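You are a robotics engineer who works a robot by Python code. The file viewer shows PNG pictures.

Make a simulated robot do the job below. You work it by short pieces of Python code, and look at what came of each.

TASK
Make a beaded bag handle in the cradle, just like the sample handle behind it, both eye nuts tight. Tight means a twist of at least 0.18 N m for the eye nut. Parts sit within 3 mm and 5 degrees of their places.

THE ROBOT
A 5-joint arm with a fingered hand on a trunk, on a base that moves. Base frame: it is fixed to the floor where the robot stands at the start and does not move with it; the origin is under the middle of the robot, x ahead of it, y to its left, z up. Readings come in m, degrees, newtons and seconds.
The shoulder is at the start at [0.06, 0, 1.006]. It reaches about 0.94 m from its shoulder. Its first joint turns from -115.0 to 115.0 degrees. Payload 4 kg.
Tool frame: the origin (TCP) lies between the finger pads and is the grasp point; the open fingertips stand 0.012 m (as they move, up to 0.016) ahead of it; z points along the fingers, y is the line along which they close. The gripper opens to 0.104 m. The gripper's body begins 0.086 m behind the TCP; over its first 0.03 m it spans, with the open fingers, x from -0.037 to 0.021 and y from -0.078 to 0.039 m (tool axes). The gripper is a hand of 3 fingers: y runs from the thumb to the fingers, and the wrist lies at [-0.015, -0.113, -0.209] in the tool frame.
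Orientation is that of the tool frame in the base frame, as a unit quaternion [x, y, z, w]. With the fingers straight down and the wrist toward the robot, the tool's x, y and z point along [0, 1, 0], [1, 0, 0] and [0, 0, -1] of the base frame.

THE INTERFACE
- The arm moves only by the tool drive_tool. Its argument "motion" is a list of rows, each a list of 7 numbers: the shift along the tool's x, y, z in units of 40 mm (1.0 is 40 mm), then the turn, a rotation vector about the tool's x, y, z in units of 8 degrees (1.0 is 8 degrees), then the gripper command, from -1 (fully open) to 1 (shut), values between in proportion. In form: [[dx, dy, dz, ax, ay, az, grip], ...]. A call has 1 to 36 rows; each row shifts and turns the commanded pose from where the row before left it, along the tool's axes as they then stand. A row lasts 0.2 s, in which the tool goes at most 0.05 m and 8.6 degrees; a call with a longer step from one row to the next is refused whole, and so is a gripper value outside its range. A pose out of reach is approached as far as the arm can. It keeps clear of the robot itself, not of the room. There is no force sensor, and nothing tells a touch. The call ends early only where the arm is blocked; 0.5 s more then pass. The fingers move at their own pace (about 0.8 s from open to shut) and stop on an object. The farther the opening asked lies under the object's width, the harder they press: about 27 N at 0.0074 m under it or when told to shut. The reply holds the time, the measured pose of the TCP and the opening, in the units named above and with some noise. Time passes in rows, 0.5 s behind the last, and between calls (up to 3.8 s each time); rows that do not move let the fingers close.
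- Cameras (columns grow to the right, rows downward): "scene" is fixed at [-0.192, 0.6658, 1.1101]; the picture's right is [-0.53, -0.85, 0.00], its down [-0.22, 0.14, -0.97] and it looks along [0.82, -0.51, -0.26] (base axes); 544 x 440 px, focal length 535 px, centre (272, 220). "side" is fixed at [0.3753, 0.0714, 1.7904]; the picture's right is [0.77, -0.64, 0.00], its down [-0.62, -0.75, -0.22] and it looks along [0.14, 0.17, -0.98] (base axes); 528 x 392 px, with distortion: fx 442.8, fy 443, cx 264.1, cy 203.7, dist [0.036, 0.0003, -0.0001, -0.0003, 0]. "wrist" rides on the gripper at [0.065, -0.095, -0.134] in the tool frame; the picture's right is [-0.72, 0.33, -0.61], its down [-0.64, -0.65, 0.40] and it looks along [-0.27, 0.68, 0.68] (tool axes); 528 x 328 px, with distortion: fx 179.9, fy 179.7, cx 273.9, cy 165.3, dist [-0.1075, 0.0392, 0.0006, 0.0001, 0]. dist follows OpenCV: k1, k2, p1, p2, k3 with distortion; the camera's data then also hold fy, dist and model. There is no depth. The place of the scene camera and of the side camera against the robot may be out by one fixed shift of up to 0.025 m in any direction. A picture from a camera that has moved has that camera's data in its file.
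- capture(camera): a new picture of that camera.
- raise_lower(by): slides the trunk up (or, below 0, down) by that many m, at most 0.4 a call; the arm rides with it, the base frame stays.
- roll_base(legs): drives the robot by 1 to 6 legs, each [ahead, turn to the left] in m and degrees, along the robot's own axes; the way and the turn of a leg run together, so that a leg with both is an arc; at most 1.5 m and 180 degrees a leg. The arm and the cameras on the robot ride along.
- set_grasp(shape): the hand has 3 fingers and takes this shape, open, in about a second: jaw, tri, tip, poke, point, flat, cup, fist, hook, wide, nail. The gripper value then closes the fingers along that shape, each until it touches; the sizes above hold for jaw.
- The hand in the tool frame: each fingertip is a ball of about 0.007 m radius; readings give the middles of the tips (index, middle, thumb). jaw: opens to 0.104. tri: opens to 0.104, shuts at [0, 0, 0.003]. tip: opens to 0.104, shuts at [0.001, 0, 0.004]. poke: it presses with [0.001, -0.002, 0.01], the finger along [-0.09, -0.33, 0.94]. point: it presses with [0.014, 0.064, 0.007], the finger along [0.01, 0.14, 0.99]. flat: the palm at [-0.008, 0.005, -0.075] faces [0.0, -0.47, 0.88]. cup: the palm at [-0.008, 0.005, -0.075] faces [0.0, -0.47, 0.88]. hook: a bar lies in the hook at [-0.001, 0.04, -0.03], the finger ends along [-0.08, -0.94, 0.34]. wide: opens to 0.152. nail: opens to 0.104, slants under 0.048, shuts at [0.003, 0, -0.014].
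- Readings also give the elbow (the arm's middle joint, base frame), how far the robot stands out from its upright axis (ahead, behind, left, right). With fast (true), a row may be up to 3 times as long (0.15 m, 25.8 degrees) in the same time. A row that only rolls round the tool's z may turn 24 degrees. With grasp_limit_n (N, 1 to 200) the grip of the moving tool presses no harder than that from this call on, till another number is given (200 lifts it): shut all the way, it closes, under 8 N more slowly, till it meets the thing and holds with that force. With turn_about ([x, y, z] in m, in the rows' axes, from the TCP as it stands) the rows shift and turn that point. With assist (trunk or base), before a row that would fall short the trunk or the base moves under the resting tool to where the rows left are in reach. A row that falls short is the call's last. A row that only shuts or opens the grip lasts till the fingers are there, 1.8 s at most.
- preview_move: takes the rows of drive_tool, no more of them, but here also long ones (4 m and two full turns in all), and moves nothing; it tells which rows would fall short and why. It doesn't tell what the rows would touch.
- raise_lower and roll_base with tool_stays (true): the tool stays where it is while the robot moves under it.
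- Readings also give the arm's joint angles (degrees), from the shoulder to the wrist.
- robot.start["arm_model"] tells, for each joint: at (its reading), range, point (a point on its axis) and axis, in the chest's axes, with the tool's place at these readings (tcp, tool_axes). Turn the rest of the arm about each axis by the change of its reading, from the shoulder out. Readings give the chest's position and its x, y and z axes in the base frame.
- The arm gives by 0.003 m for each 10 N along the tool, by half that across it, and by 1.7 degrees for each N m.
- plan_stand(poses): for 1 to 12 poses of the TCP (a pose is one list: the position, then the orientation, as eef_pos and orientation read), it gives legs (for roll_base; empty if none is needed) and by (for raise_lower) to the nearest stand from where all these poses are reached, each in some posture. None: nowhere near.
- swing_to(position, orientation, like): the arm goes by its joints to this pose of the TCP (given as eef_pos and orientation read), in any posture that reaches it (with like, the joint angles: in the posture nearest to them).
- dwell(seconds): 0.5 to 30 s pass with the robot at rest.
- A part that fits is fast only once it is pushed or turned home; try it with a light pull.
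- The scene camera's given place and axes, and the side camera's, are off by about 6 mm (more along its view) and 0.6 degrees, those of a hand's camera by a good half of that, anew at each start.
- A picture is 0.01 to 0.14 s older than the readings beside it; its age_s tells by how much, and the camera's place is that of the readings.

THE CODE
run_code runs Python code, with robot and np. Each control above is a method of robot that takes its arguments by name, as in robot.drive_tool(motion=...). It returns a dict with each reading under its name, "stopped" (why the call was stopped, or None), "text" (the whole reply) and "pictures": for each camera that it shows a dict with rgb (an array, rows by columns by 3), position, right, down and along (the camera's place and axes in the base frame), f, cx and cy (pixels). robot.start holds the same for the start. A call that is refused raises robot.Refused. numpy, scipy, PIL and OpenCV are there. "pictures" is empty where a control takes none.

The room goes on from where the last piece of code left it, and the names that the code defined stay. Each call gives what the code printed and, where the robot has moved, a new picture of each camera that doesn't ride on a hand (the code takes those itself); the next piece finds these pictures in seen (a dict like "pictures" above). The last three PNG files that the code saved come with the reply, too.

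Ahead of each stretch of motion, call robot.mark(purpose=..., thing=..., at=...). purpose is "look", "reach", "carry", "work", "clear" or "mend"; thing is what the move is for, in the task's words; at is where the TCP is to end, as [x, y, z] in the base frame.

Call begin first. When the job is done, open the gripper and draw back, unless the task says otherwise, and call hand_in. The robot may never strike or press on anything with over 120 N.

Request:
begin()

```text
The code runs in /workdir/runs/start0.
t: 0.0
eef_pos: [0.1803, 0.3663, 1.019]
orientation: [0.182, 0.983, 0.001, -0.003]
opening: 0.1039
shape: jaw
fingertips: [[0.0059, 0.0585, 0.0035], [-0.0113, 0.0589, 0.0039], [0.0008, -0.0587, 0.0018]]
joint angles: [-69.4, -17.7, 0.0, 131.9, 0.0, 28.7, 0.6]
elbow: [0.0357, -0.0626, 1.3412]
trunk travel left (down, up): [-0.519, 0.471]
robot x, y, heading: [0.0028, -0.0016, 0.0]
stands out: [0.286, 0.286, 0.436, 0.326]
chest position: [-0.0008, 0.0005, 1.0066]
chest axes: [[1.0, 0.0, 0.0], [0.0, 1.0, -0.0001], [0.0, 0.0001, 1.0]]
at 0 s; pictures: scene, side
```

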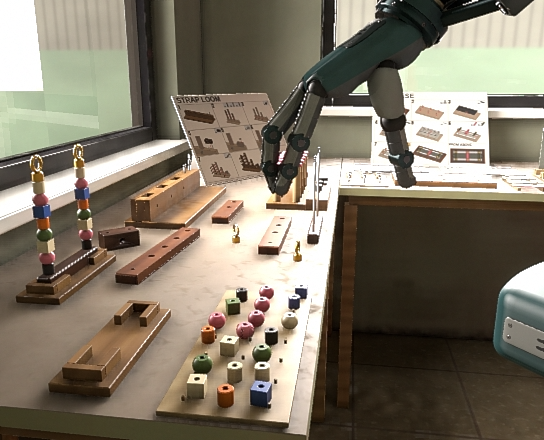

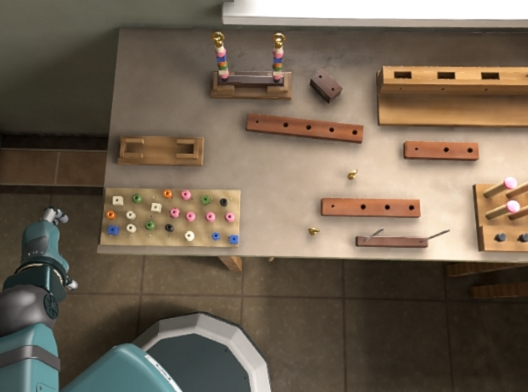

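```python
import cv2, json
from PIL import Image
print(robot.start.keys())
for k,v in robot.start.items():
    if k!='pictures': print(k, v)
P=robot.start['pictures']
for c,p in P.items():
    print(c,{k:(v if k!='rgb' else v.shape) for k,v in p.items()})
def up(img,box,s,name):
    x0,y0,x1,y1=box
    im=cv2.resize(np.ascontiguousarray(img[y0:y1,x0:x1]),None,fx=s,fy=s,interpolation=cv2.INTER_CUBIC)
    Image.fromarray(im).save(name)
up(P['scene']['rgb'],(0,120,360,440),3.5,'a.png')
up(P['side']['rgb'],(80,10,528,280),3,'b.png')
w=robot.capture(camera='wrist')
print(w['text'])
Image.fromarray(w['pictures']['wrist']['rgb']).resize((1056,656)).save('c.png')
```

```text
dict_keys(['stopped', 'text', 't', 'eef_pos', 'orientation', 'opening', 'shape', 'fingertips', 'joint angles', 'elbow', 'trunk travel left (down, up)', 'robot x, y, heading', 'stands out', 'chest position', 'chest axes', 'pictures', 'arm_model'])
stopped None
text t: 0.0
eef_pos: [0.1803, 0.3663, 1.019]
orientation: [0.182, 0.983, 0.001, -0.003]
opening: 0.1039
shape: jaw
fingertips: [[0.0059, 0.0585, 0.0035], [-0.0113, 0.0589, 0.0039], [0.0008, -0.0587, 0.0018]]
joint angles: [-69.4, -17.7, 0.0, 131.9, 0.0, 28.7, 0.6]
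elbow: [0.0357, -0.0626, 1.3412]
trunk travel left (down, up): [-0.519, 0.471]
robot x, y, heading: [0.0028, -0.0016, 0.0]
stands out: [0.286, 0.286, 0.436, 0.326]
chest position: [-0.0008, 0.0005, 1.0066]
chest axes: [[1.0, 0.0, 0.0], [0.0, 1.0, -0.0001], [0.0, 0.0001, 1.0]]
t 0.0
eef_pos [0.1803, 0.3663, 1.019]
orientation [0.182, 0.983, 0.001, -0.003]
opening 0.1039
shape jaw
fingertips [[0.0059, 0.0585, 0.0035], [-0.0113, 0.0589, 0.0039], [0.0008, -0.0587, 0.0018]]
joint angles [-69.4, -17.7, 0.0, 131.9, 0.0, 28.7, 0.6]
elbow [0.0357, -0.0626, 1.3412]
trunk travel left (down, up) [-0.519, 0.471]
robot x, y, heading [0.0028, -0.0016, 0.0]
stands out [0.286, 0.286, 0.436, 0.326]
chest position [-0.0008, 0.0005, 1.0066]
chest axes [[1.0, 0.0, 0.0], [0.0, 1.0, -0.0001], [0.0, 0.0001, 1.0]]
arm_model {'at': [-69.43, -17.68, 0.0, 131.94, 0.0, 28.73, 0.56], 'range': [[-112.0, 112.0], [-18.0, 155.0], [0.0, 0.0], [2.0, 147.0], [0.0, 0.0], [-115.0, 115.0], [-172.0, 172.0]], 'point': [[0.06, -0.0001, -0.0999], [0.06, -0.0001, 0.0001], [0.0492, -0.0291, 0.0971], [0.0363, -0.0633, 0.3348], [0.0781, 0.0479, 0.3222], [0.1553, 0.2538, 0.2231], [0.1701, 0.2932, 0.1672]], 'axis': [[0.0, 0.0001, -1.0], [-0.9362, 0.3513, 0.0001], [0.0, 0.0, 0.0], [-0.9362, 0.3513, 0.0001], [0.0, 0.0, 0.0], [-0.9362, 0.3513, 0.0001], [0.2114, 0.5636, -0.7985]], 'slides': [False, False, False, False, False, False, False], 'tcp': [0.1808, 0.3656, 0.014], 'tool_axes': [[-0.9335, 0.3586, 0.0059], [0.3586, 0.9335, 0.0001], [-0.0055, 0.0022, -1.0]]}
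scene {'position': array([-0.192 ,  0.6658,  1.1101]), 'right': array([-0.531 , -0.8474,  0.    ]), 'down': array([-0.2186,  0.137 , -0.9662]), 'along': array([ 0.8187, -0.513 , -0.2579]), 'f': 534.9, 'cx': 272.0, 'cy': 220.0, 'age_s': 0.032, 'rgb': (440, 544, 3)}
wrist {'position': array([0.086 , 0.3   , 1.1537]), 'right': array([0.792 , 0.0464, 0.6087]), 'down': array([ 0.363 , -0.8376, -0.4084]), 'along': array([ 0.4909,  0.5444, -0.6802]), 'f': 179.9, 'cx': 273.9, 'cy': 165.3, 'fy': 179.7, 'dist': array([-1.075e-01,  3.920e-02,  6.000e-04,  1.000e-04,  0.000e+00]), 'model': 'radial', 'age_s': 0.03, 'rgb': (328, 528, 3)}
side {'position': array([0.3753, 0.0714, 1.7904]), 'right': array([ 0.7693, -0.6388,  0.    ]), 'down': array([-0.6233, -0.7507, -0.2189]), 'along': array([ 0.1398,  0.1684, -0.9757]), 'f': 442.8, 'cx': 264.1, 'cy': 203.7, 'fy': 443.0, 'dist': array([ 0.036 ,  0.0003, -0.0001, -0.0003,  0.    ]), 'model': 'radial', 'age_s': 0.026, 'rgb': (392, 528, 3)}
taken
at 0 s; pictures: a.png, b.png, c.png
```

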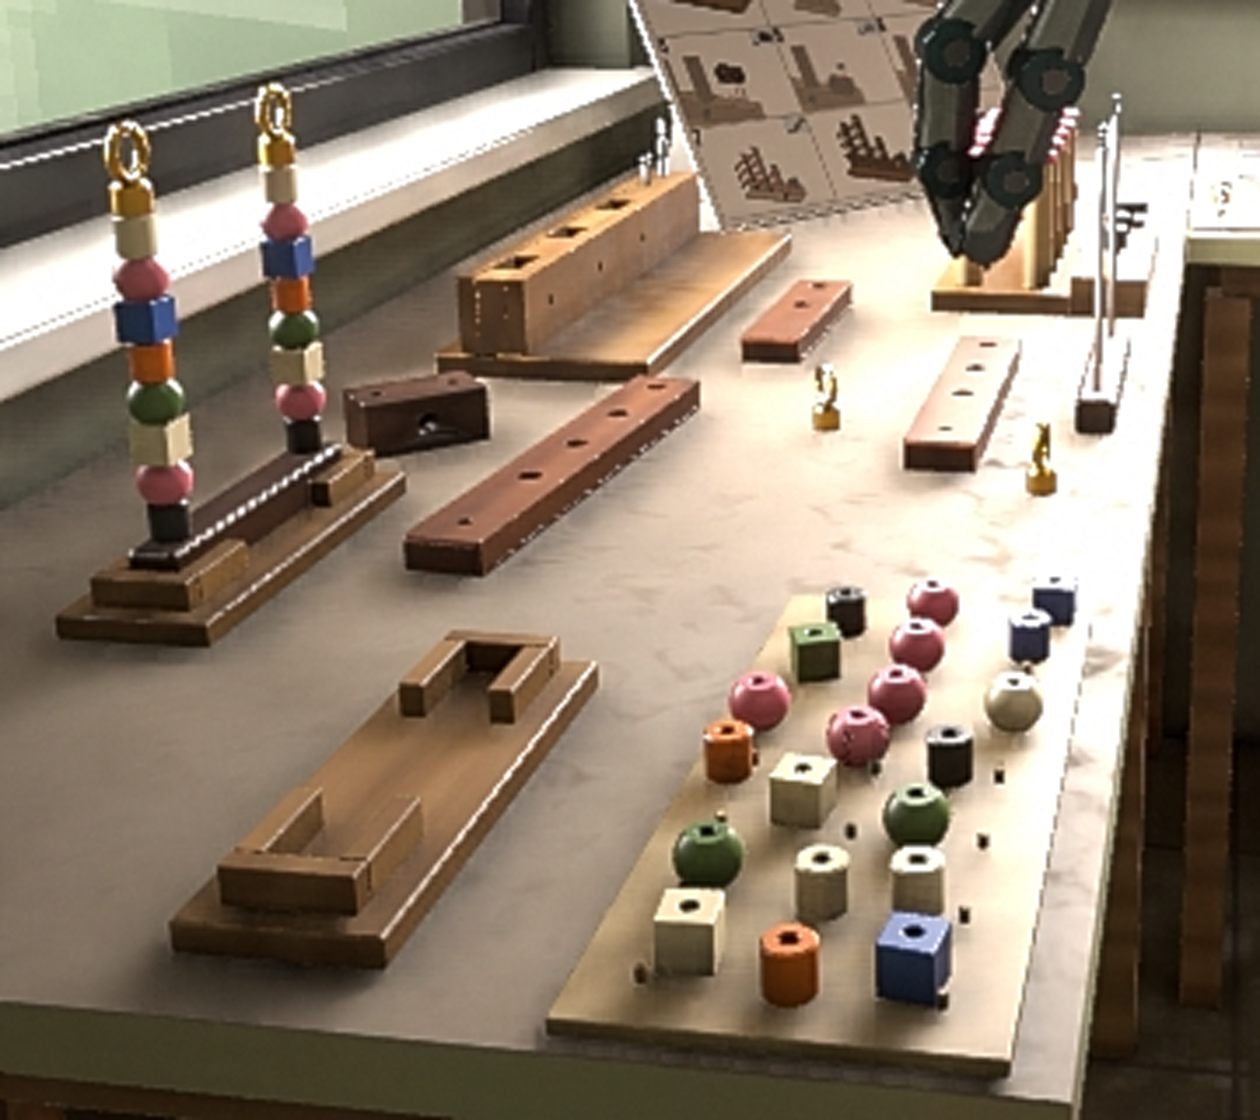

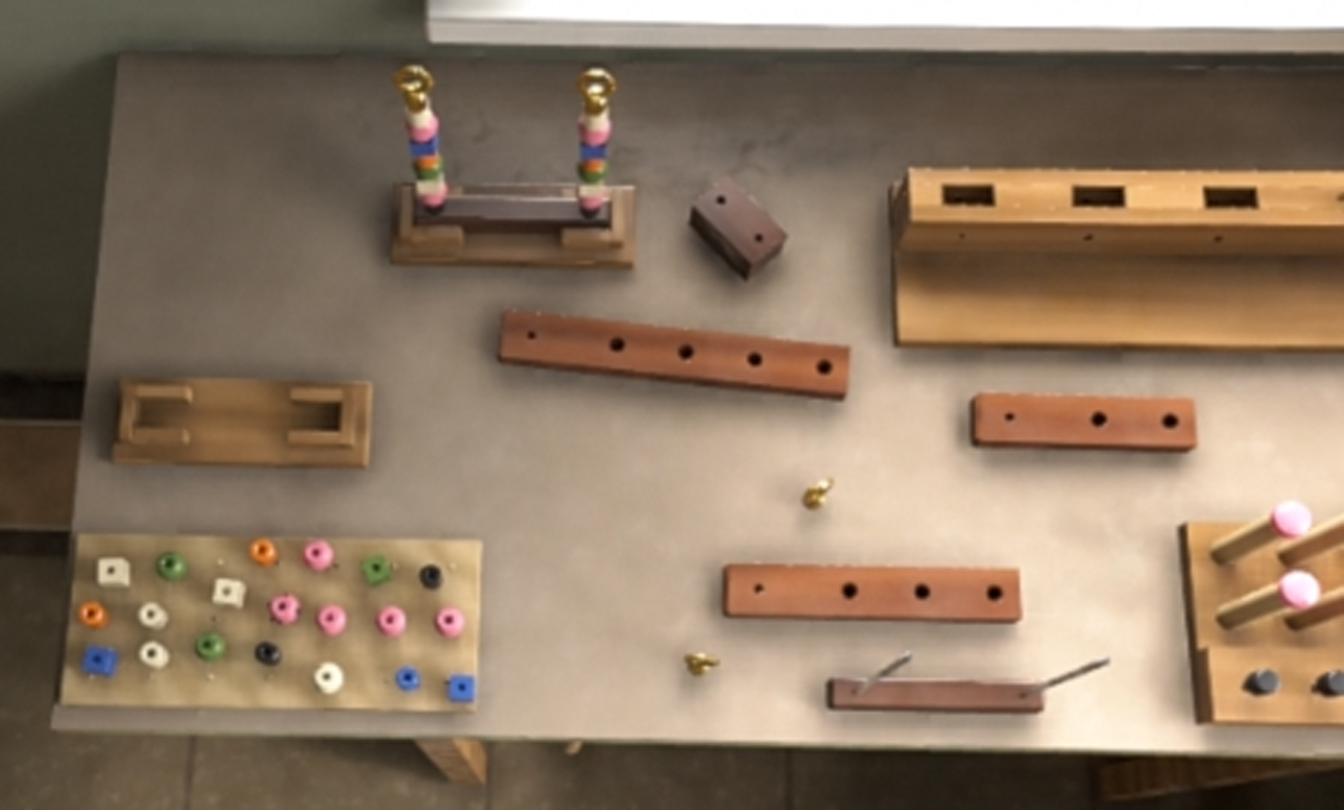

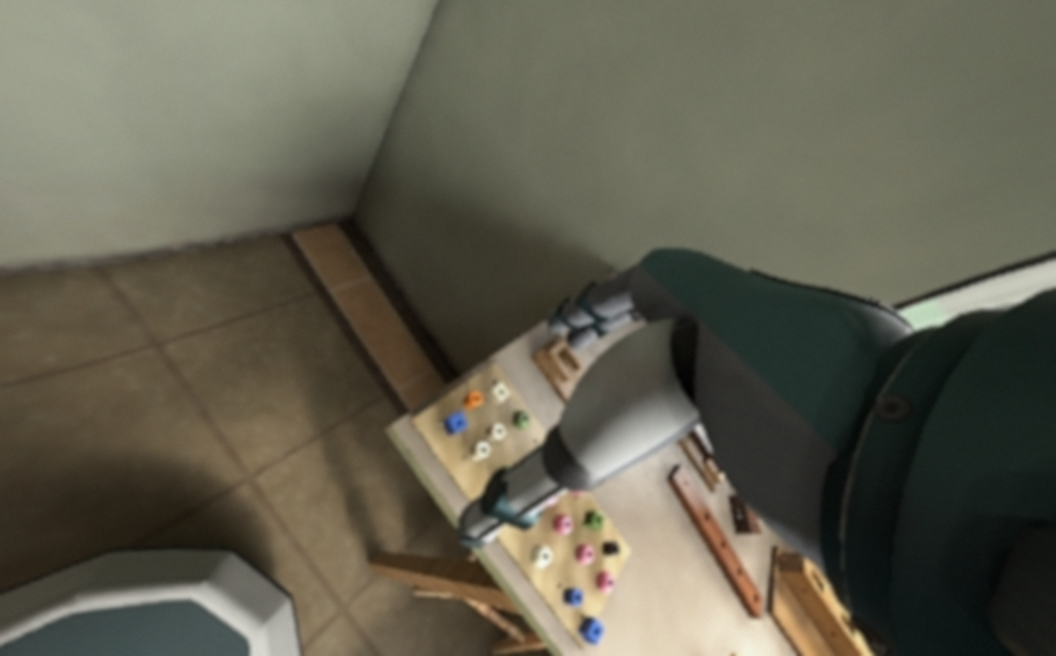

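```python
from scipy.spatial.transform import Rotation as Rot
from scipy.optimize import least_squares
import time
def cap(cam,n=1):
    ims=[]
    for i in range(n):
        r=robot.capture(camera=cam); p=r['pictures'][cam]; ims.append(p['rgb'].astype(np.float32))
    p=dict(p); p['img']=np.mean(ims,0); p['r']=r
    return p
def zoom(img,box,s,name=None,grid=10,gamma=1.0,pts=None,interp=cv2.INTER_CUBIC):
    x0,y0,x1,y1=box
    im=np.clip(img[y0:y1,x0:x1].astype(np.float32),0,255)
    im=255*(im/255)**gamma
    im=cv2.resize(np.ascontiguousarray(im),None,fx=s,fy=s,interpolation=interp)
    im=np.clip(im,0,255).astype(np.uint8).copy()
    if grid:
        for x in range((x0//grid+1)*grid,x1,grid):
            X=int((x-x0+0.5)*s); cv2.line(im,(X,0),(X,8),(0,255,255),1); cv2.putText(im,str(x),(X-12,20),0,0.4,(0,255,255),1)
        for y in range((y0//grid+1)*grid,y1,grid):
            Y=int((y-y0+0.5)*s); cv2.line(im,(0,Y),(8,Y),(0,255,255),1); cv2.putText(im,str(y),(10,Y+4),0,0.4,(0,255,255),1)
    if pts is not None:
        for q in pts:
            cv2.circle(im,(int(round((q[0]-x0+0.5)*s-0.5)),int(round((q[1]-y0+0.5)*s-0.5))),2,(0,255,0) if len(q)<3 else q[2],-1)
    if name: Image.fromarray(im).save(name)
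    return im
t0=time.time()
S0=cap('scene',8); D0=cap('side',8); W0=cap('wrist',4)
print(time.time()-t0, S0['r']['text'], S0['r'].keys())
zoom(S0['img'],(10,135,130,310),7,'a.png',gamma=0.8)
zoom(S0['img'],(150,275,320,432),7,'b.png')
zoom(S0['img'],(220,135,340,275),8,'c.png',gamma=1.5)
```

```text
5.654484748840332 taken dict_keys(['stopped', 'text', 'taken', 'pictures'])
at 0 s; pictures: a.png, b.png, c.png
```

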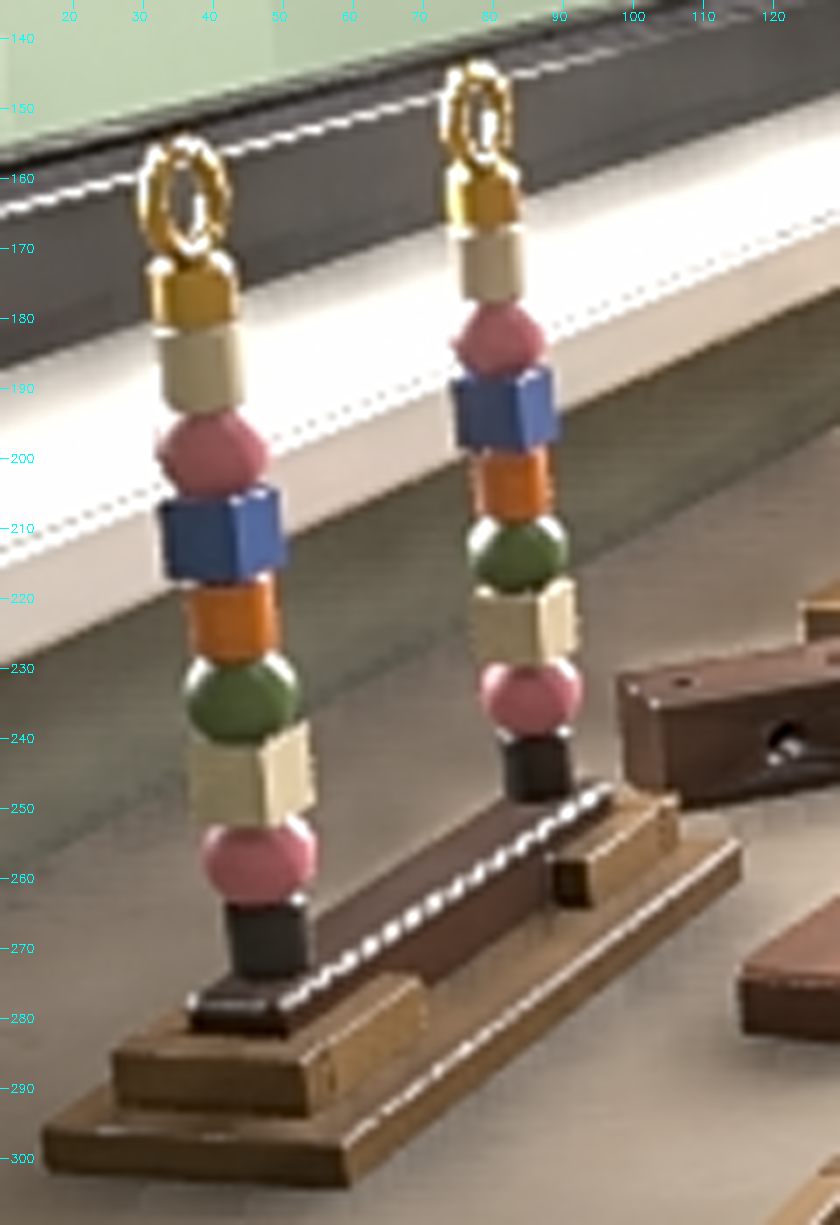

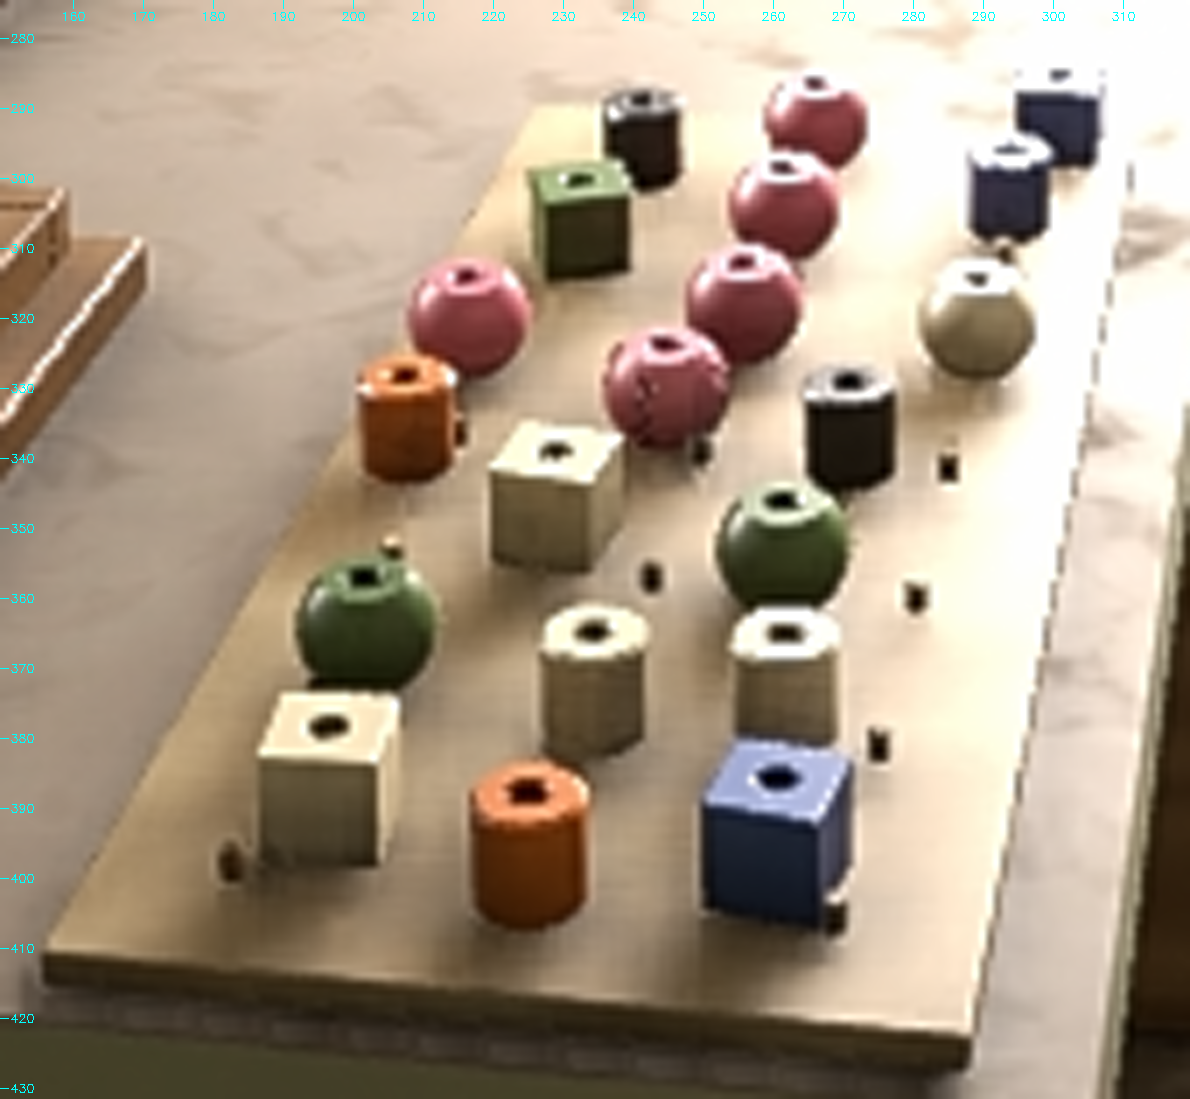

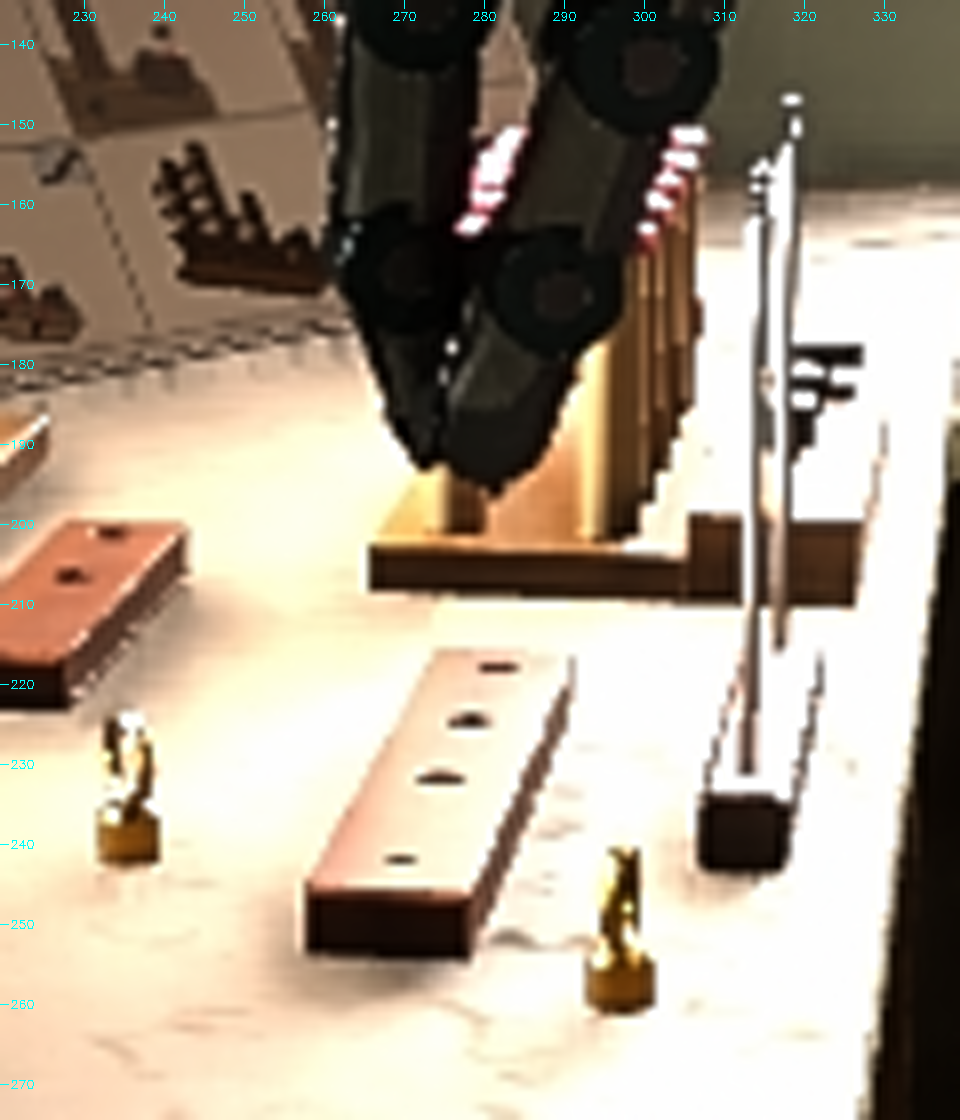

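```python
zoom(D0['img'],(92,125,252,255),8,'a.png')
zoom(D0['img'],(295,160,460,262),8,'b.png')
zoom(D0['img'],(200,25,350,110),8,'c.png')
```

```text
at 0 s; pictures: a.png, b.png, c.png
```

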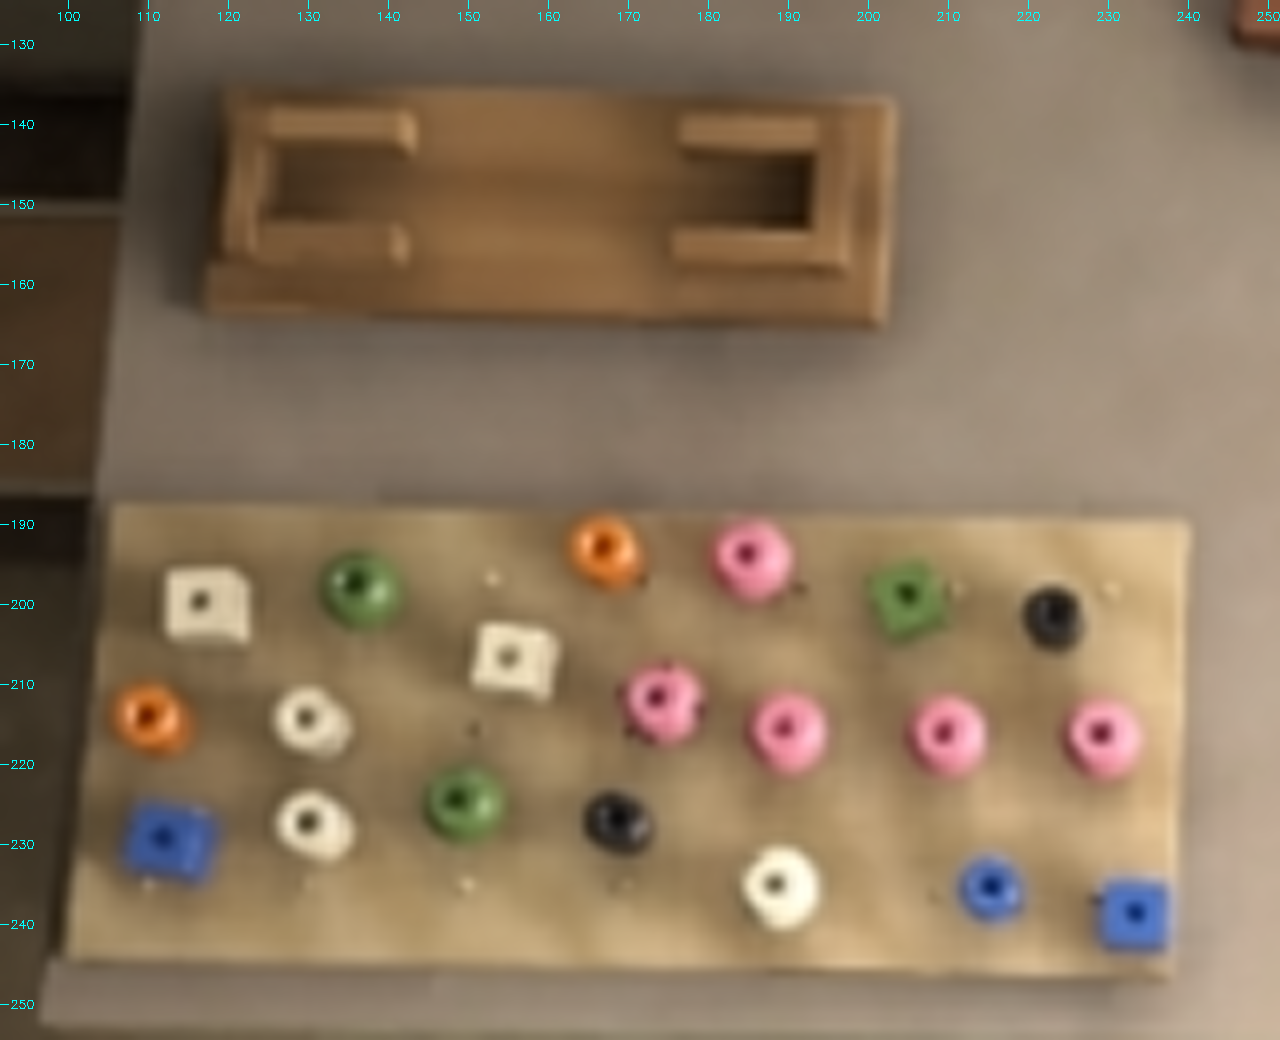

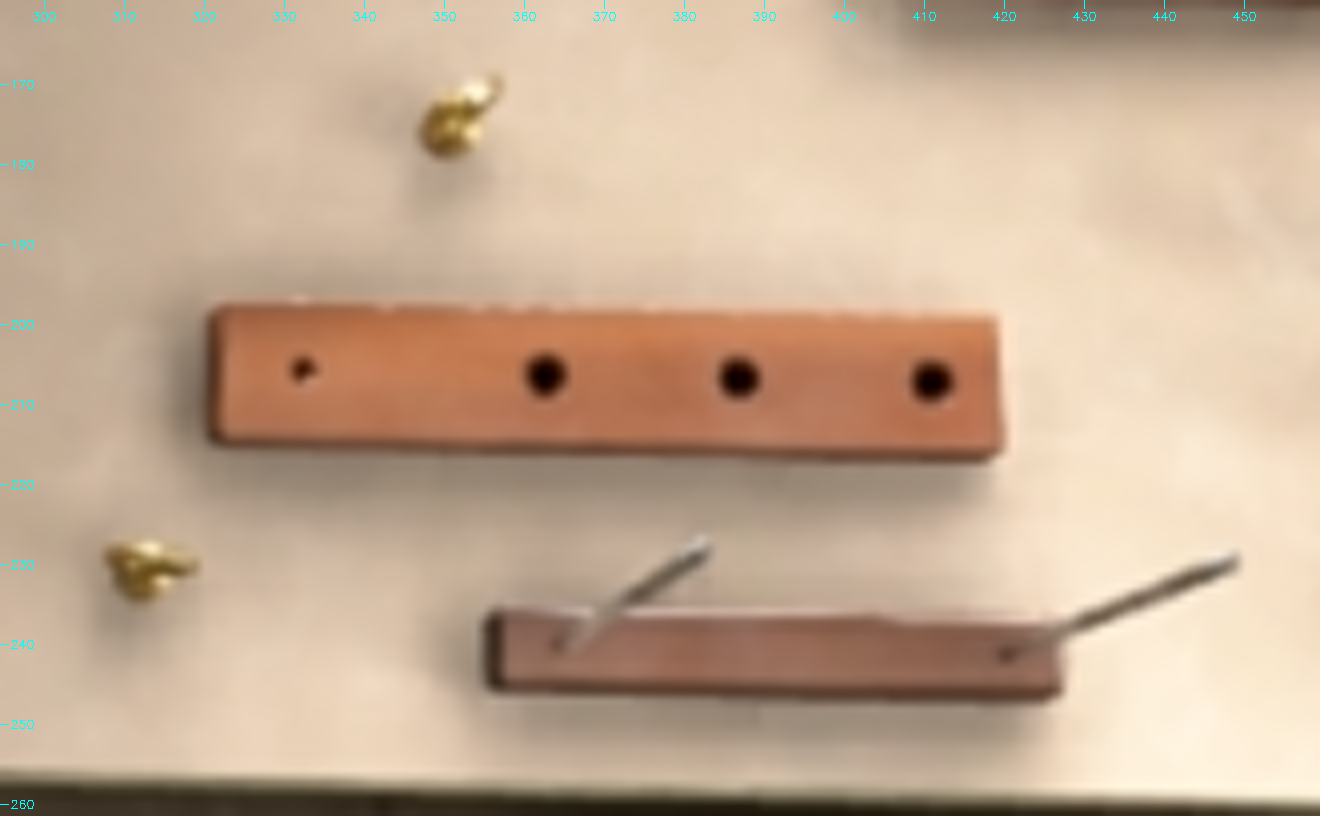

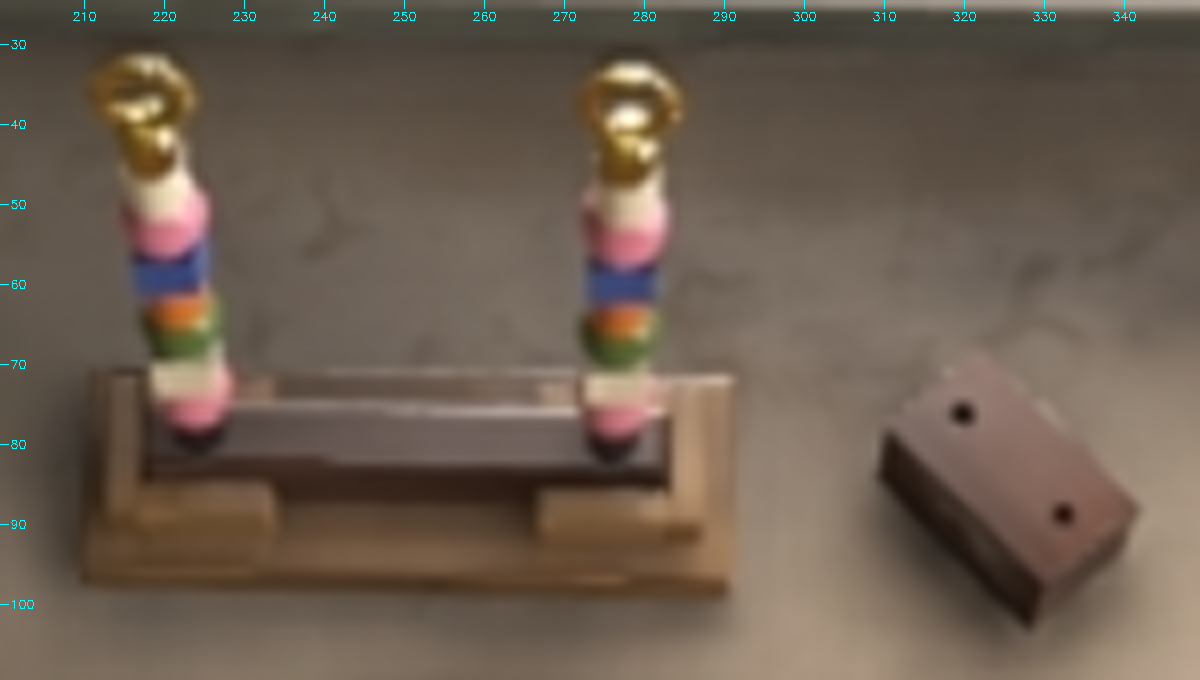

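```python
zoom(S0['img'],(40,290,180,405),8,'a.png',gamma=0.8)
zoom(W0['img'],(180,140,400,328),6,'b.png',gamma=0.9)
zoom(S0['img'],(240,0,440,200),6,'c.png',gamma=0.7)
```

```text
at 0 s; pictures: a.png, b.png, c.png
```

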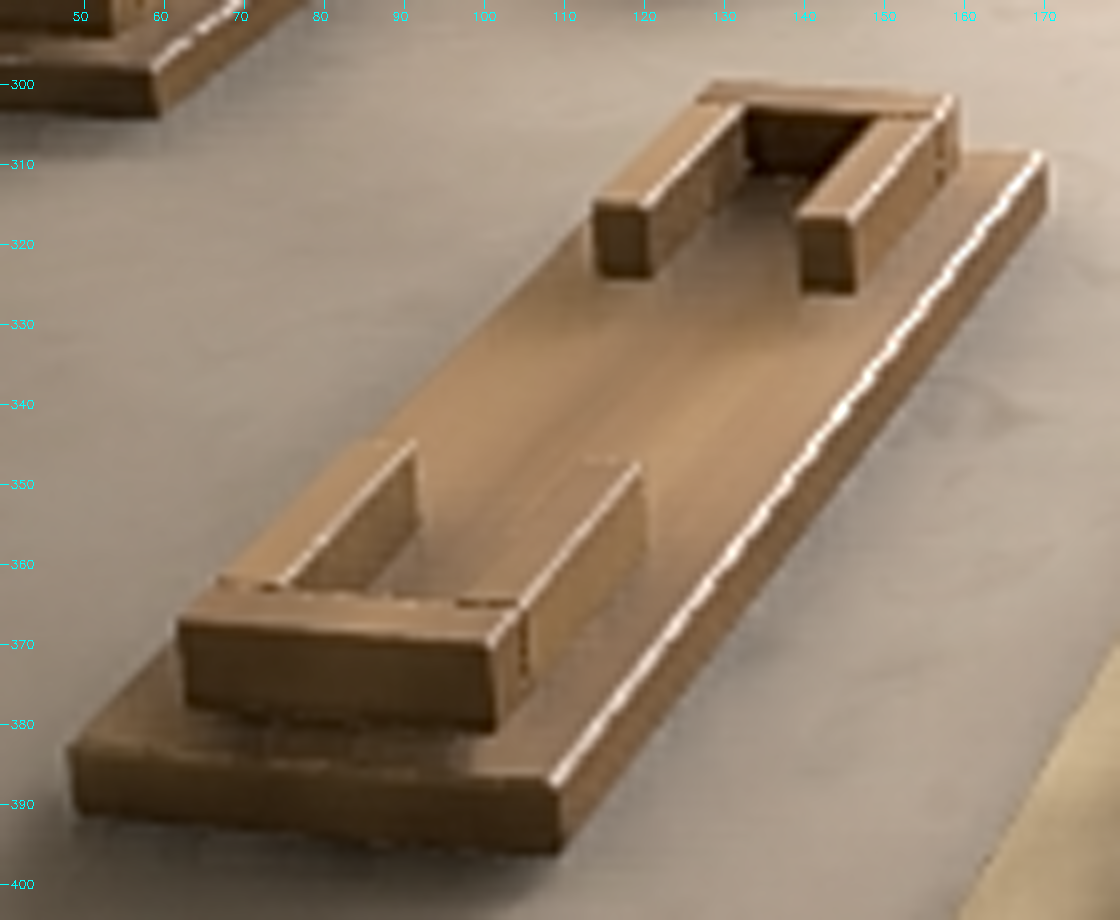

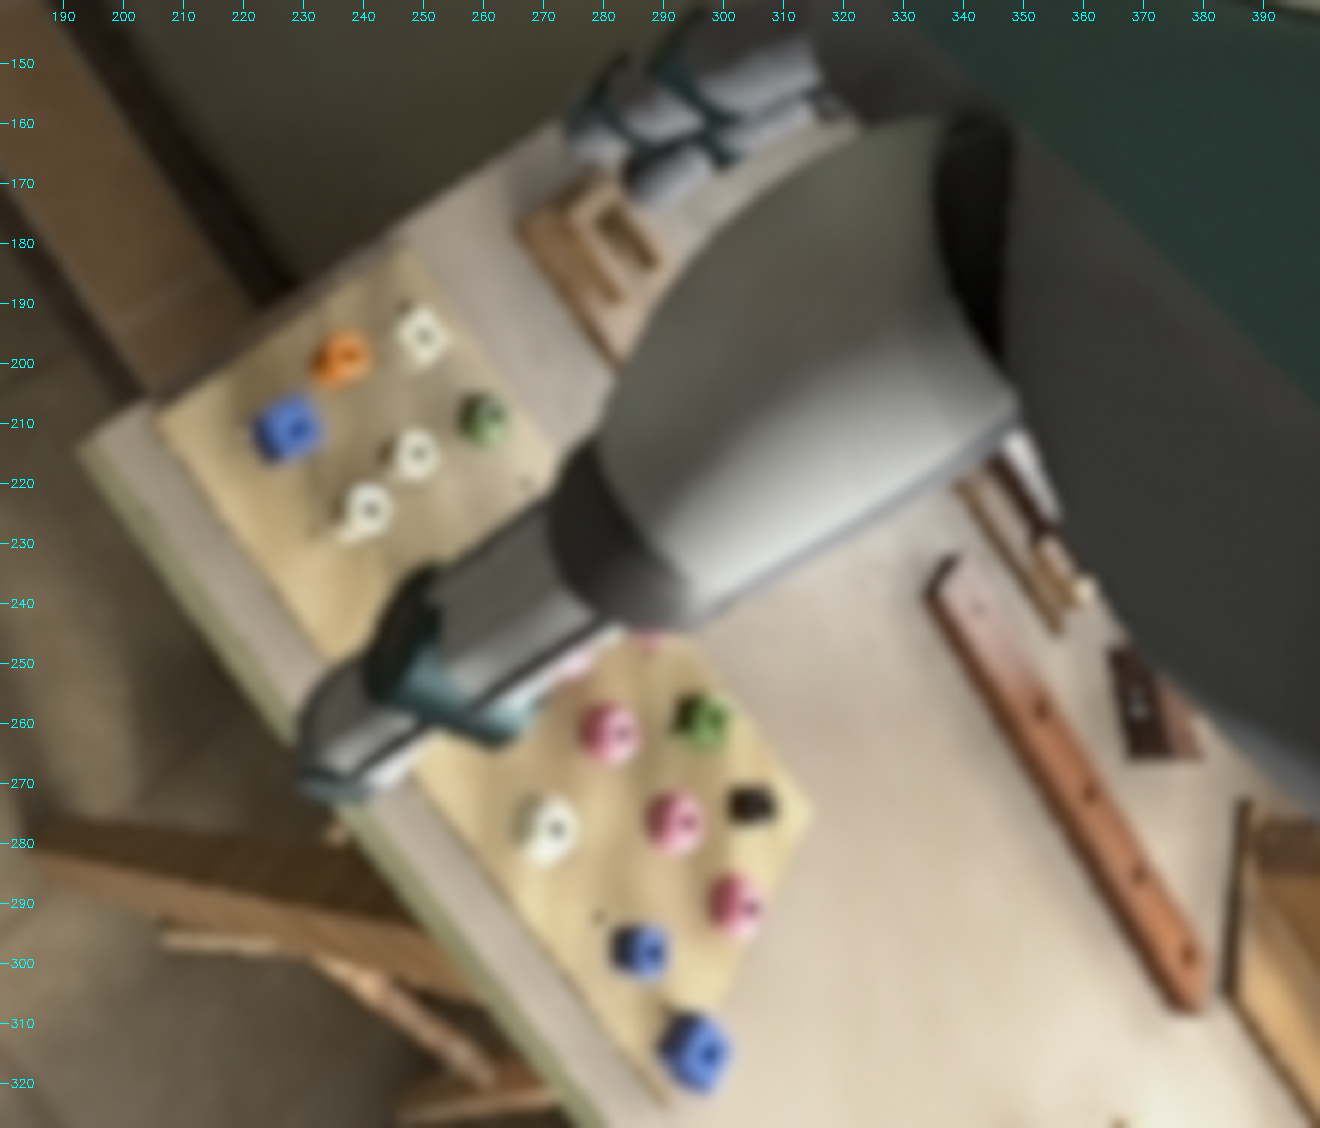

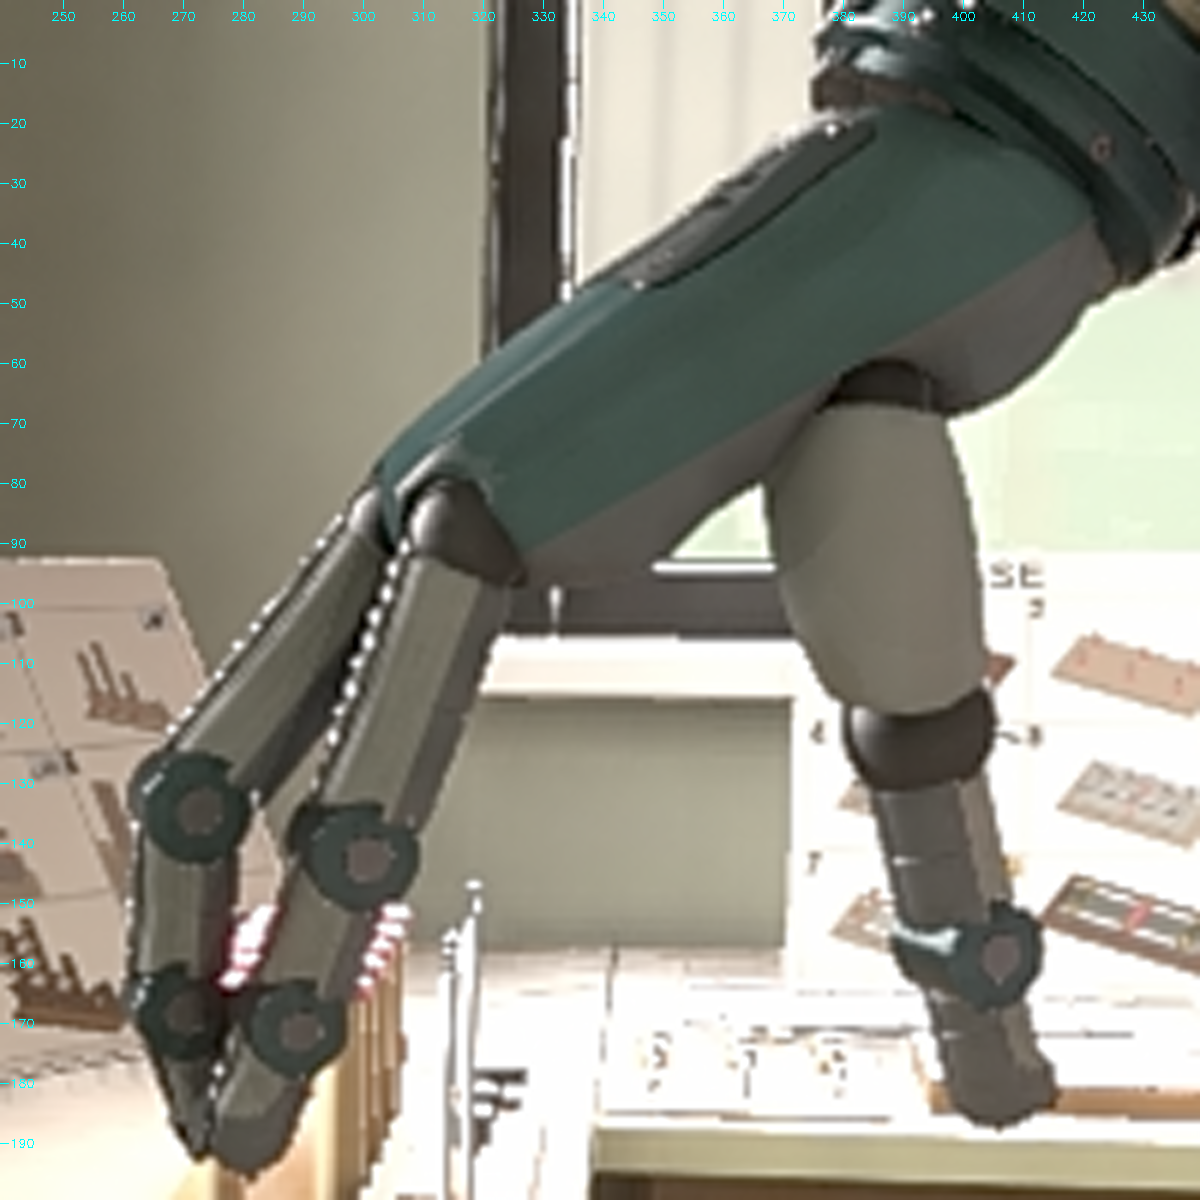

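```python
def pose_of(r):
    return np.array(r['eef_pos'],float), Rot.from_quat(r['orientation']).as_matrix()
def camRC(p):
    R=np.array([p['right'],p['down'],p['along']],float).T
    U,_,Vt=np.linalg.svd(R); return U@Vt, np.array(p['position'],float)
def intr(p):
    return (p['f'],p.get('fy',p['f']),p['cx'],p['cy'],np.array(p.get('dist',np.zeros(5)),float))
KI={'scene':intr(S0),'side':intr(D0),'wrist':intr(W0)}
def projRC(R,C,K,X):
    X=np.atleast_2d(X); q=(X-C)@R; x=q[:,0]/q[:,2]; y=q[:,1]/q[:,2]
    fx,fy,cx,cy,d=K; r2=x*x+y*y; k=1+d[0]*r2+d[1]*r2**2+d[4]*r2**3
    xd=x*k+2*d[2]*x*y+d[3]*(r2+2*x*x); yd=y*k+d[2]*(r2+2*y*y)+2*d[3]*x*y
    return np.stack([fx*xd+cx,fy*yd+cy],1)
def rayRC(R,C,K,uv):
    fx,fy,cx,cy,d=K
    n=cv2.undistortPointsIter(np.array(uv,float).reshape(-1,1,2),np.array([[fx,0,cx],[0,fy,cy],[0,0,1]]),d,None,None,(3,100,1e-10)).reshape(-1,2)
    v=np.c_[n,np.ones(len(n))]@R.T
    return v/np.linalg.norm(v,axis=1,keepdims=True)
def tri(rays):
    A=np.zeros((3,3));b=np.zeros(3)
    for C,v in rays:
        M=np.eye(3)-np.outer(v,v);A+=M;b+=M@C
    X=np.linalg.solve(A,b)
    return X,[np.linalg.norm(np.cross(X-C,v)) for C,v in rays]
def Z(x0,y0,s): return lambda X,Y:(x0+X/s-0.5,y0+Y/s-0.5)
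a=Z(150,275,7);b=Z(92,125,8);c=Z(180,140,6)
OBS={
'ccube1':dict(scene=a(329,726),side=b(200,601),wrist=c(424,335)),
'orange1':dict(scene=a(529,791),side=b(148,716),wrist=c(348,355)),
'bcube1':dict(scene=a(777,777),side=b(163,838),wrist=c(296,429)),
'green1':dict(scene=a(364,577),side=b(355,583),wrist=c(492,414)),
'cbar1':dict(scene=a(593,631),side=b(306,718),wrist=c(419,453)),
'cbar2':dict(scene=a(786,632),side=b(308,822),wrist=c(371,510)),
'green2':dict(scene=a(782,500),side=b(457,800)),
'ccube2':dict(scene=a(556,451),side=b(509,656)),
'orange2':dict(scene=a(404,375),side=b(603,546)),
'pinkA':dict(scene=a(467,275),side=b(747,553)),
'cracked':dict(scene=a(665,343),side=b(657,697)),
'black1':dict(scene=a(849,381),side=b(618,818)),
'pinkB':dict(scene=a(743,262),side=b(785,728),wrist=c(621,733)),
'pinkC':dict(scene=a(784,167),side=b(945,733),wrist=c(687,821)),
'pinkD':dict(scene=a(815,83),side=b(1102,733),wrist=c(751,908)),
'cround':dict(scene=a(978,278),side=b(776,884),wrist=c(556,829)),
'gcube':dict(scene=a(579,180),side=b(908,594),wrist=c(714,717)),
'black2':dict(scene=a(642,100),side=b(1055,614)),
'bbar':dict(scene=a(1010,150),side=b(991,886),wrist=c(653,952)),
'bcube2':dict(scene=a(1059,75),side=b(1136,912),wrist=c(709,1054)),
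}
BEADS=list(OBS)
e=Z(220,135,8);f=Z(295,160,8);g=Z(10,135,7);h=Z(200,25,8);k_=Z(40,290,8)
OBS.update({
'rod1base':dict(scene=e(748,773),side=f(562,645)),
'rod2base':dict(scene=e(779,650),side=f(1006,654)),
'rod1tip':dict(scene=e(763,162),side=f(706,545)),
'rod2tip':dict(scene=e(792,98),side=f(1236,562)),
'h1':dict(scene=e(401,859),side=f(303,369)),
'h2':dict(scene=e(440,778),side=f(546,374)),
'h3':dict(scene=e(469,720),side=f(739,378)),
'h4':dict(scene=e(498,667),side=f(931,381)),
'ring1':dict(scene=g(185,197),side=h(143,90)),
'ring2':dict(scene=g(477,115),side=h(632,102)),
'blk1':dict(scene=g(684,682),side=h(963,412)),
'cr_a':dict(scene=k_(553,783),side=b(208,305)),
'cr_b':dict(scene=k_(1042,153),side=b(884,316)),
'tray_a':dict(scene=a(968,1036),side=b(68,958),wrist=c(155,415)),
'tray_b':dict(scene=a(44,952),side=b(110,505)),
})
CAM0={'scene':camRC(S0),'side':camRC(D0),'wrist':camRC(W0)}
for n,o in OBS.items():
    X,d=tri([(CAM0[c_][1],rayRC(*CAM0[c_],KI[c_],o[c_])[0]) for c_ in ('scene','side')])
    s=''
    if 'wrist' in o: s=np.round(projRC(*CAM0['wrist'],KI['wrist'],X)[0]-o['wrist'],1)
    print(n,np.round(X,4),np.round(d,4),s)
p0,R0=pose_of(robot.start)
for t in robot.start['fingertips']:
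    X=p0+R0@np.array(t); print([np.round(projRC(*CAM0[c_],KI[c_],X)[0],1) for c_ in CAM0])
zoom(D0['img'],(10,195,100,305),9,'a.png')
```

```text
ccube1 [0.2664 0.4664 0.8069] [0.0041 0.0041] [-2.4 -0.8]
orange1 [0.236  0.4487 0.8065] [0.0043 0.0043] [-2.7 -0.6]
bcube1 [0.2192 0.417  0.8072] [0.0042 0.0042] [-3.5 -1.1]
green1 [0.3034 0.4431 0.8069] [0.0046 0.0046] [-1.3 -0.5]
cbar1 [0.2698 0.4199 0.8067] [0.0044 0.0044] [-2.8 -0.6]
cbar2 [0.253  0.3951 0.8073] [0.0043 0.0043] [-3.  -0.5]
green2 [0.2888 0.3738 0.8075] [0.0047 0.0047] 
ccube2 [0.3244 0.3978 0.8073] [0.0045 0.0045] 
orange2 [0.3642 0.407  0.807 ] [0.0048 0.0048] 
pinkA [0.3947 0.3792 0.8075] [0.005 0.005] 
cracked [0.3497 0.3618 0.8077] [0.0049 0.0049] 
black1 [0.3204 0.341  0.8071] [0.0047 0.0047] 
pinkB [0.3722 0.3319 0.8074] [0.0052 0.0052] [-1.4  0.6]
pinkC [0.4063 0.3021 0.8076] [0.0055 0.0055] [-1.2  1.3]
pinkD [0.4404 0.2738 0.8079] [0.0056 0.0056] [-0.8  0.9]
cround [0.3432 0.2979 0.8074] [0.0049 0.0049] [-1.7  1. ]
gcube [0.4227 0.3404 0.8075] [0.0051 0.0051] [-0.7  1.1]
black2 [0.4516 0.3095 0.8078] [0.0057 0.0057] 
bbar [0.3892 0.2591 0.808 ] [0.0051 0.0051] [-1.3  1.8]
bcube2 [0.416  0.2276 0.8084] [0.0055 0.0055] [-1.1  2. ]
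rod1base [0.6398 0.0389 0.8087] [0.0068 0.0068] 
rod2base [ 0.7328 -0.0408  0.8094] [0.0073 0.0073] 
rod1tip [0.64   0.0397 0.9635] [0.0054 0.0054] 
rod2tip [ 0.7336 -0.041   0.9635] [0.0069 0.0069] 
h1 [0.6376 0.144  0.8036] [0.0064 0.0064] 
h2 [0.69   0.0991 0.8039] [0.0069 0.0069] 
h3 [0.7314 0.0635 0.8044] [0.0071 0.0071] 
h4 [0.7721 0.028  0.8051] [0.0069 0.0069] 
ring1 [0.6414 0.5427 0.9879] [0.0049 0.0049] 
ring2 [0.735  0.462  0.9882] [0.0059 0.0059] 
blk1 [0.8218 0.4017 0.8168] [0.0064 0.0064] 
cr_a [0.3185 0.5434 0.7939] [0.0045 0.0045] 
cr_b [0.4694 0.4149 0.7945] [0.0052 0.0052] 
tray_a [0.1761 0.4124 0.7885] [0.0042 0.0042] [-3.9  0.2]
tray_b [0.2609 0.5136 0.789 ] [0.0041 0.0041] 
[array([271.8, 189.4]), array([ 59.2, 213.6]), array([281. , 159.6])]
[array([267.7, 186.2]), array([ 68.9, 210.4]), array([290.9, 168.6])]
[array([395.6, 181.7]), array([ 77.2, 276. ]), array([241.4, 258.7])]
at 0 s; pictures: a.png
```

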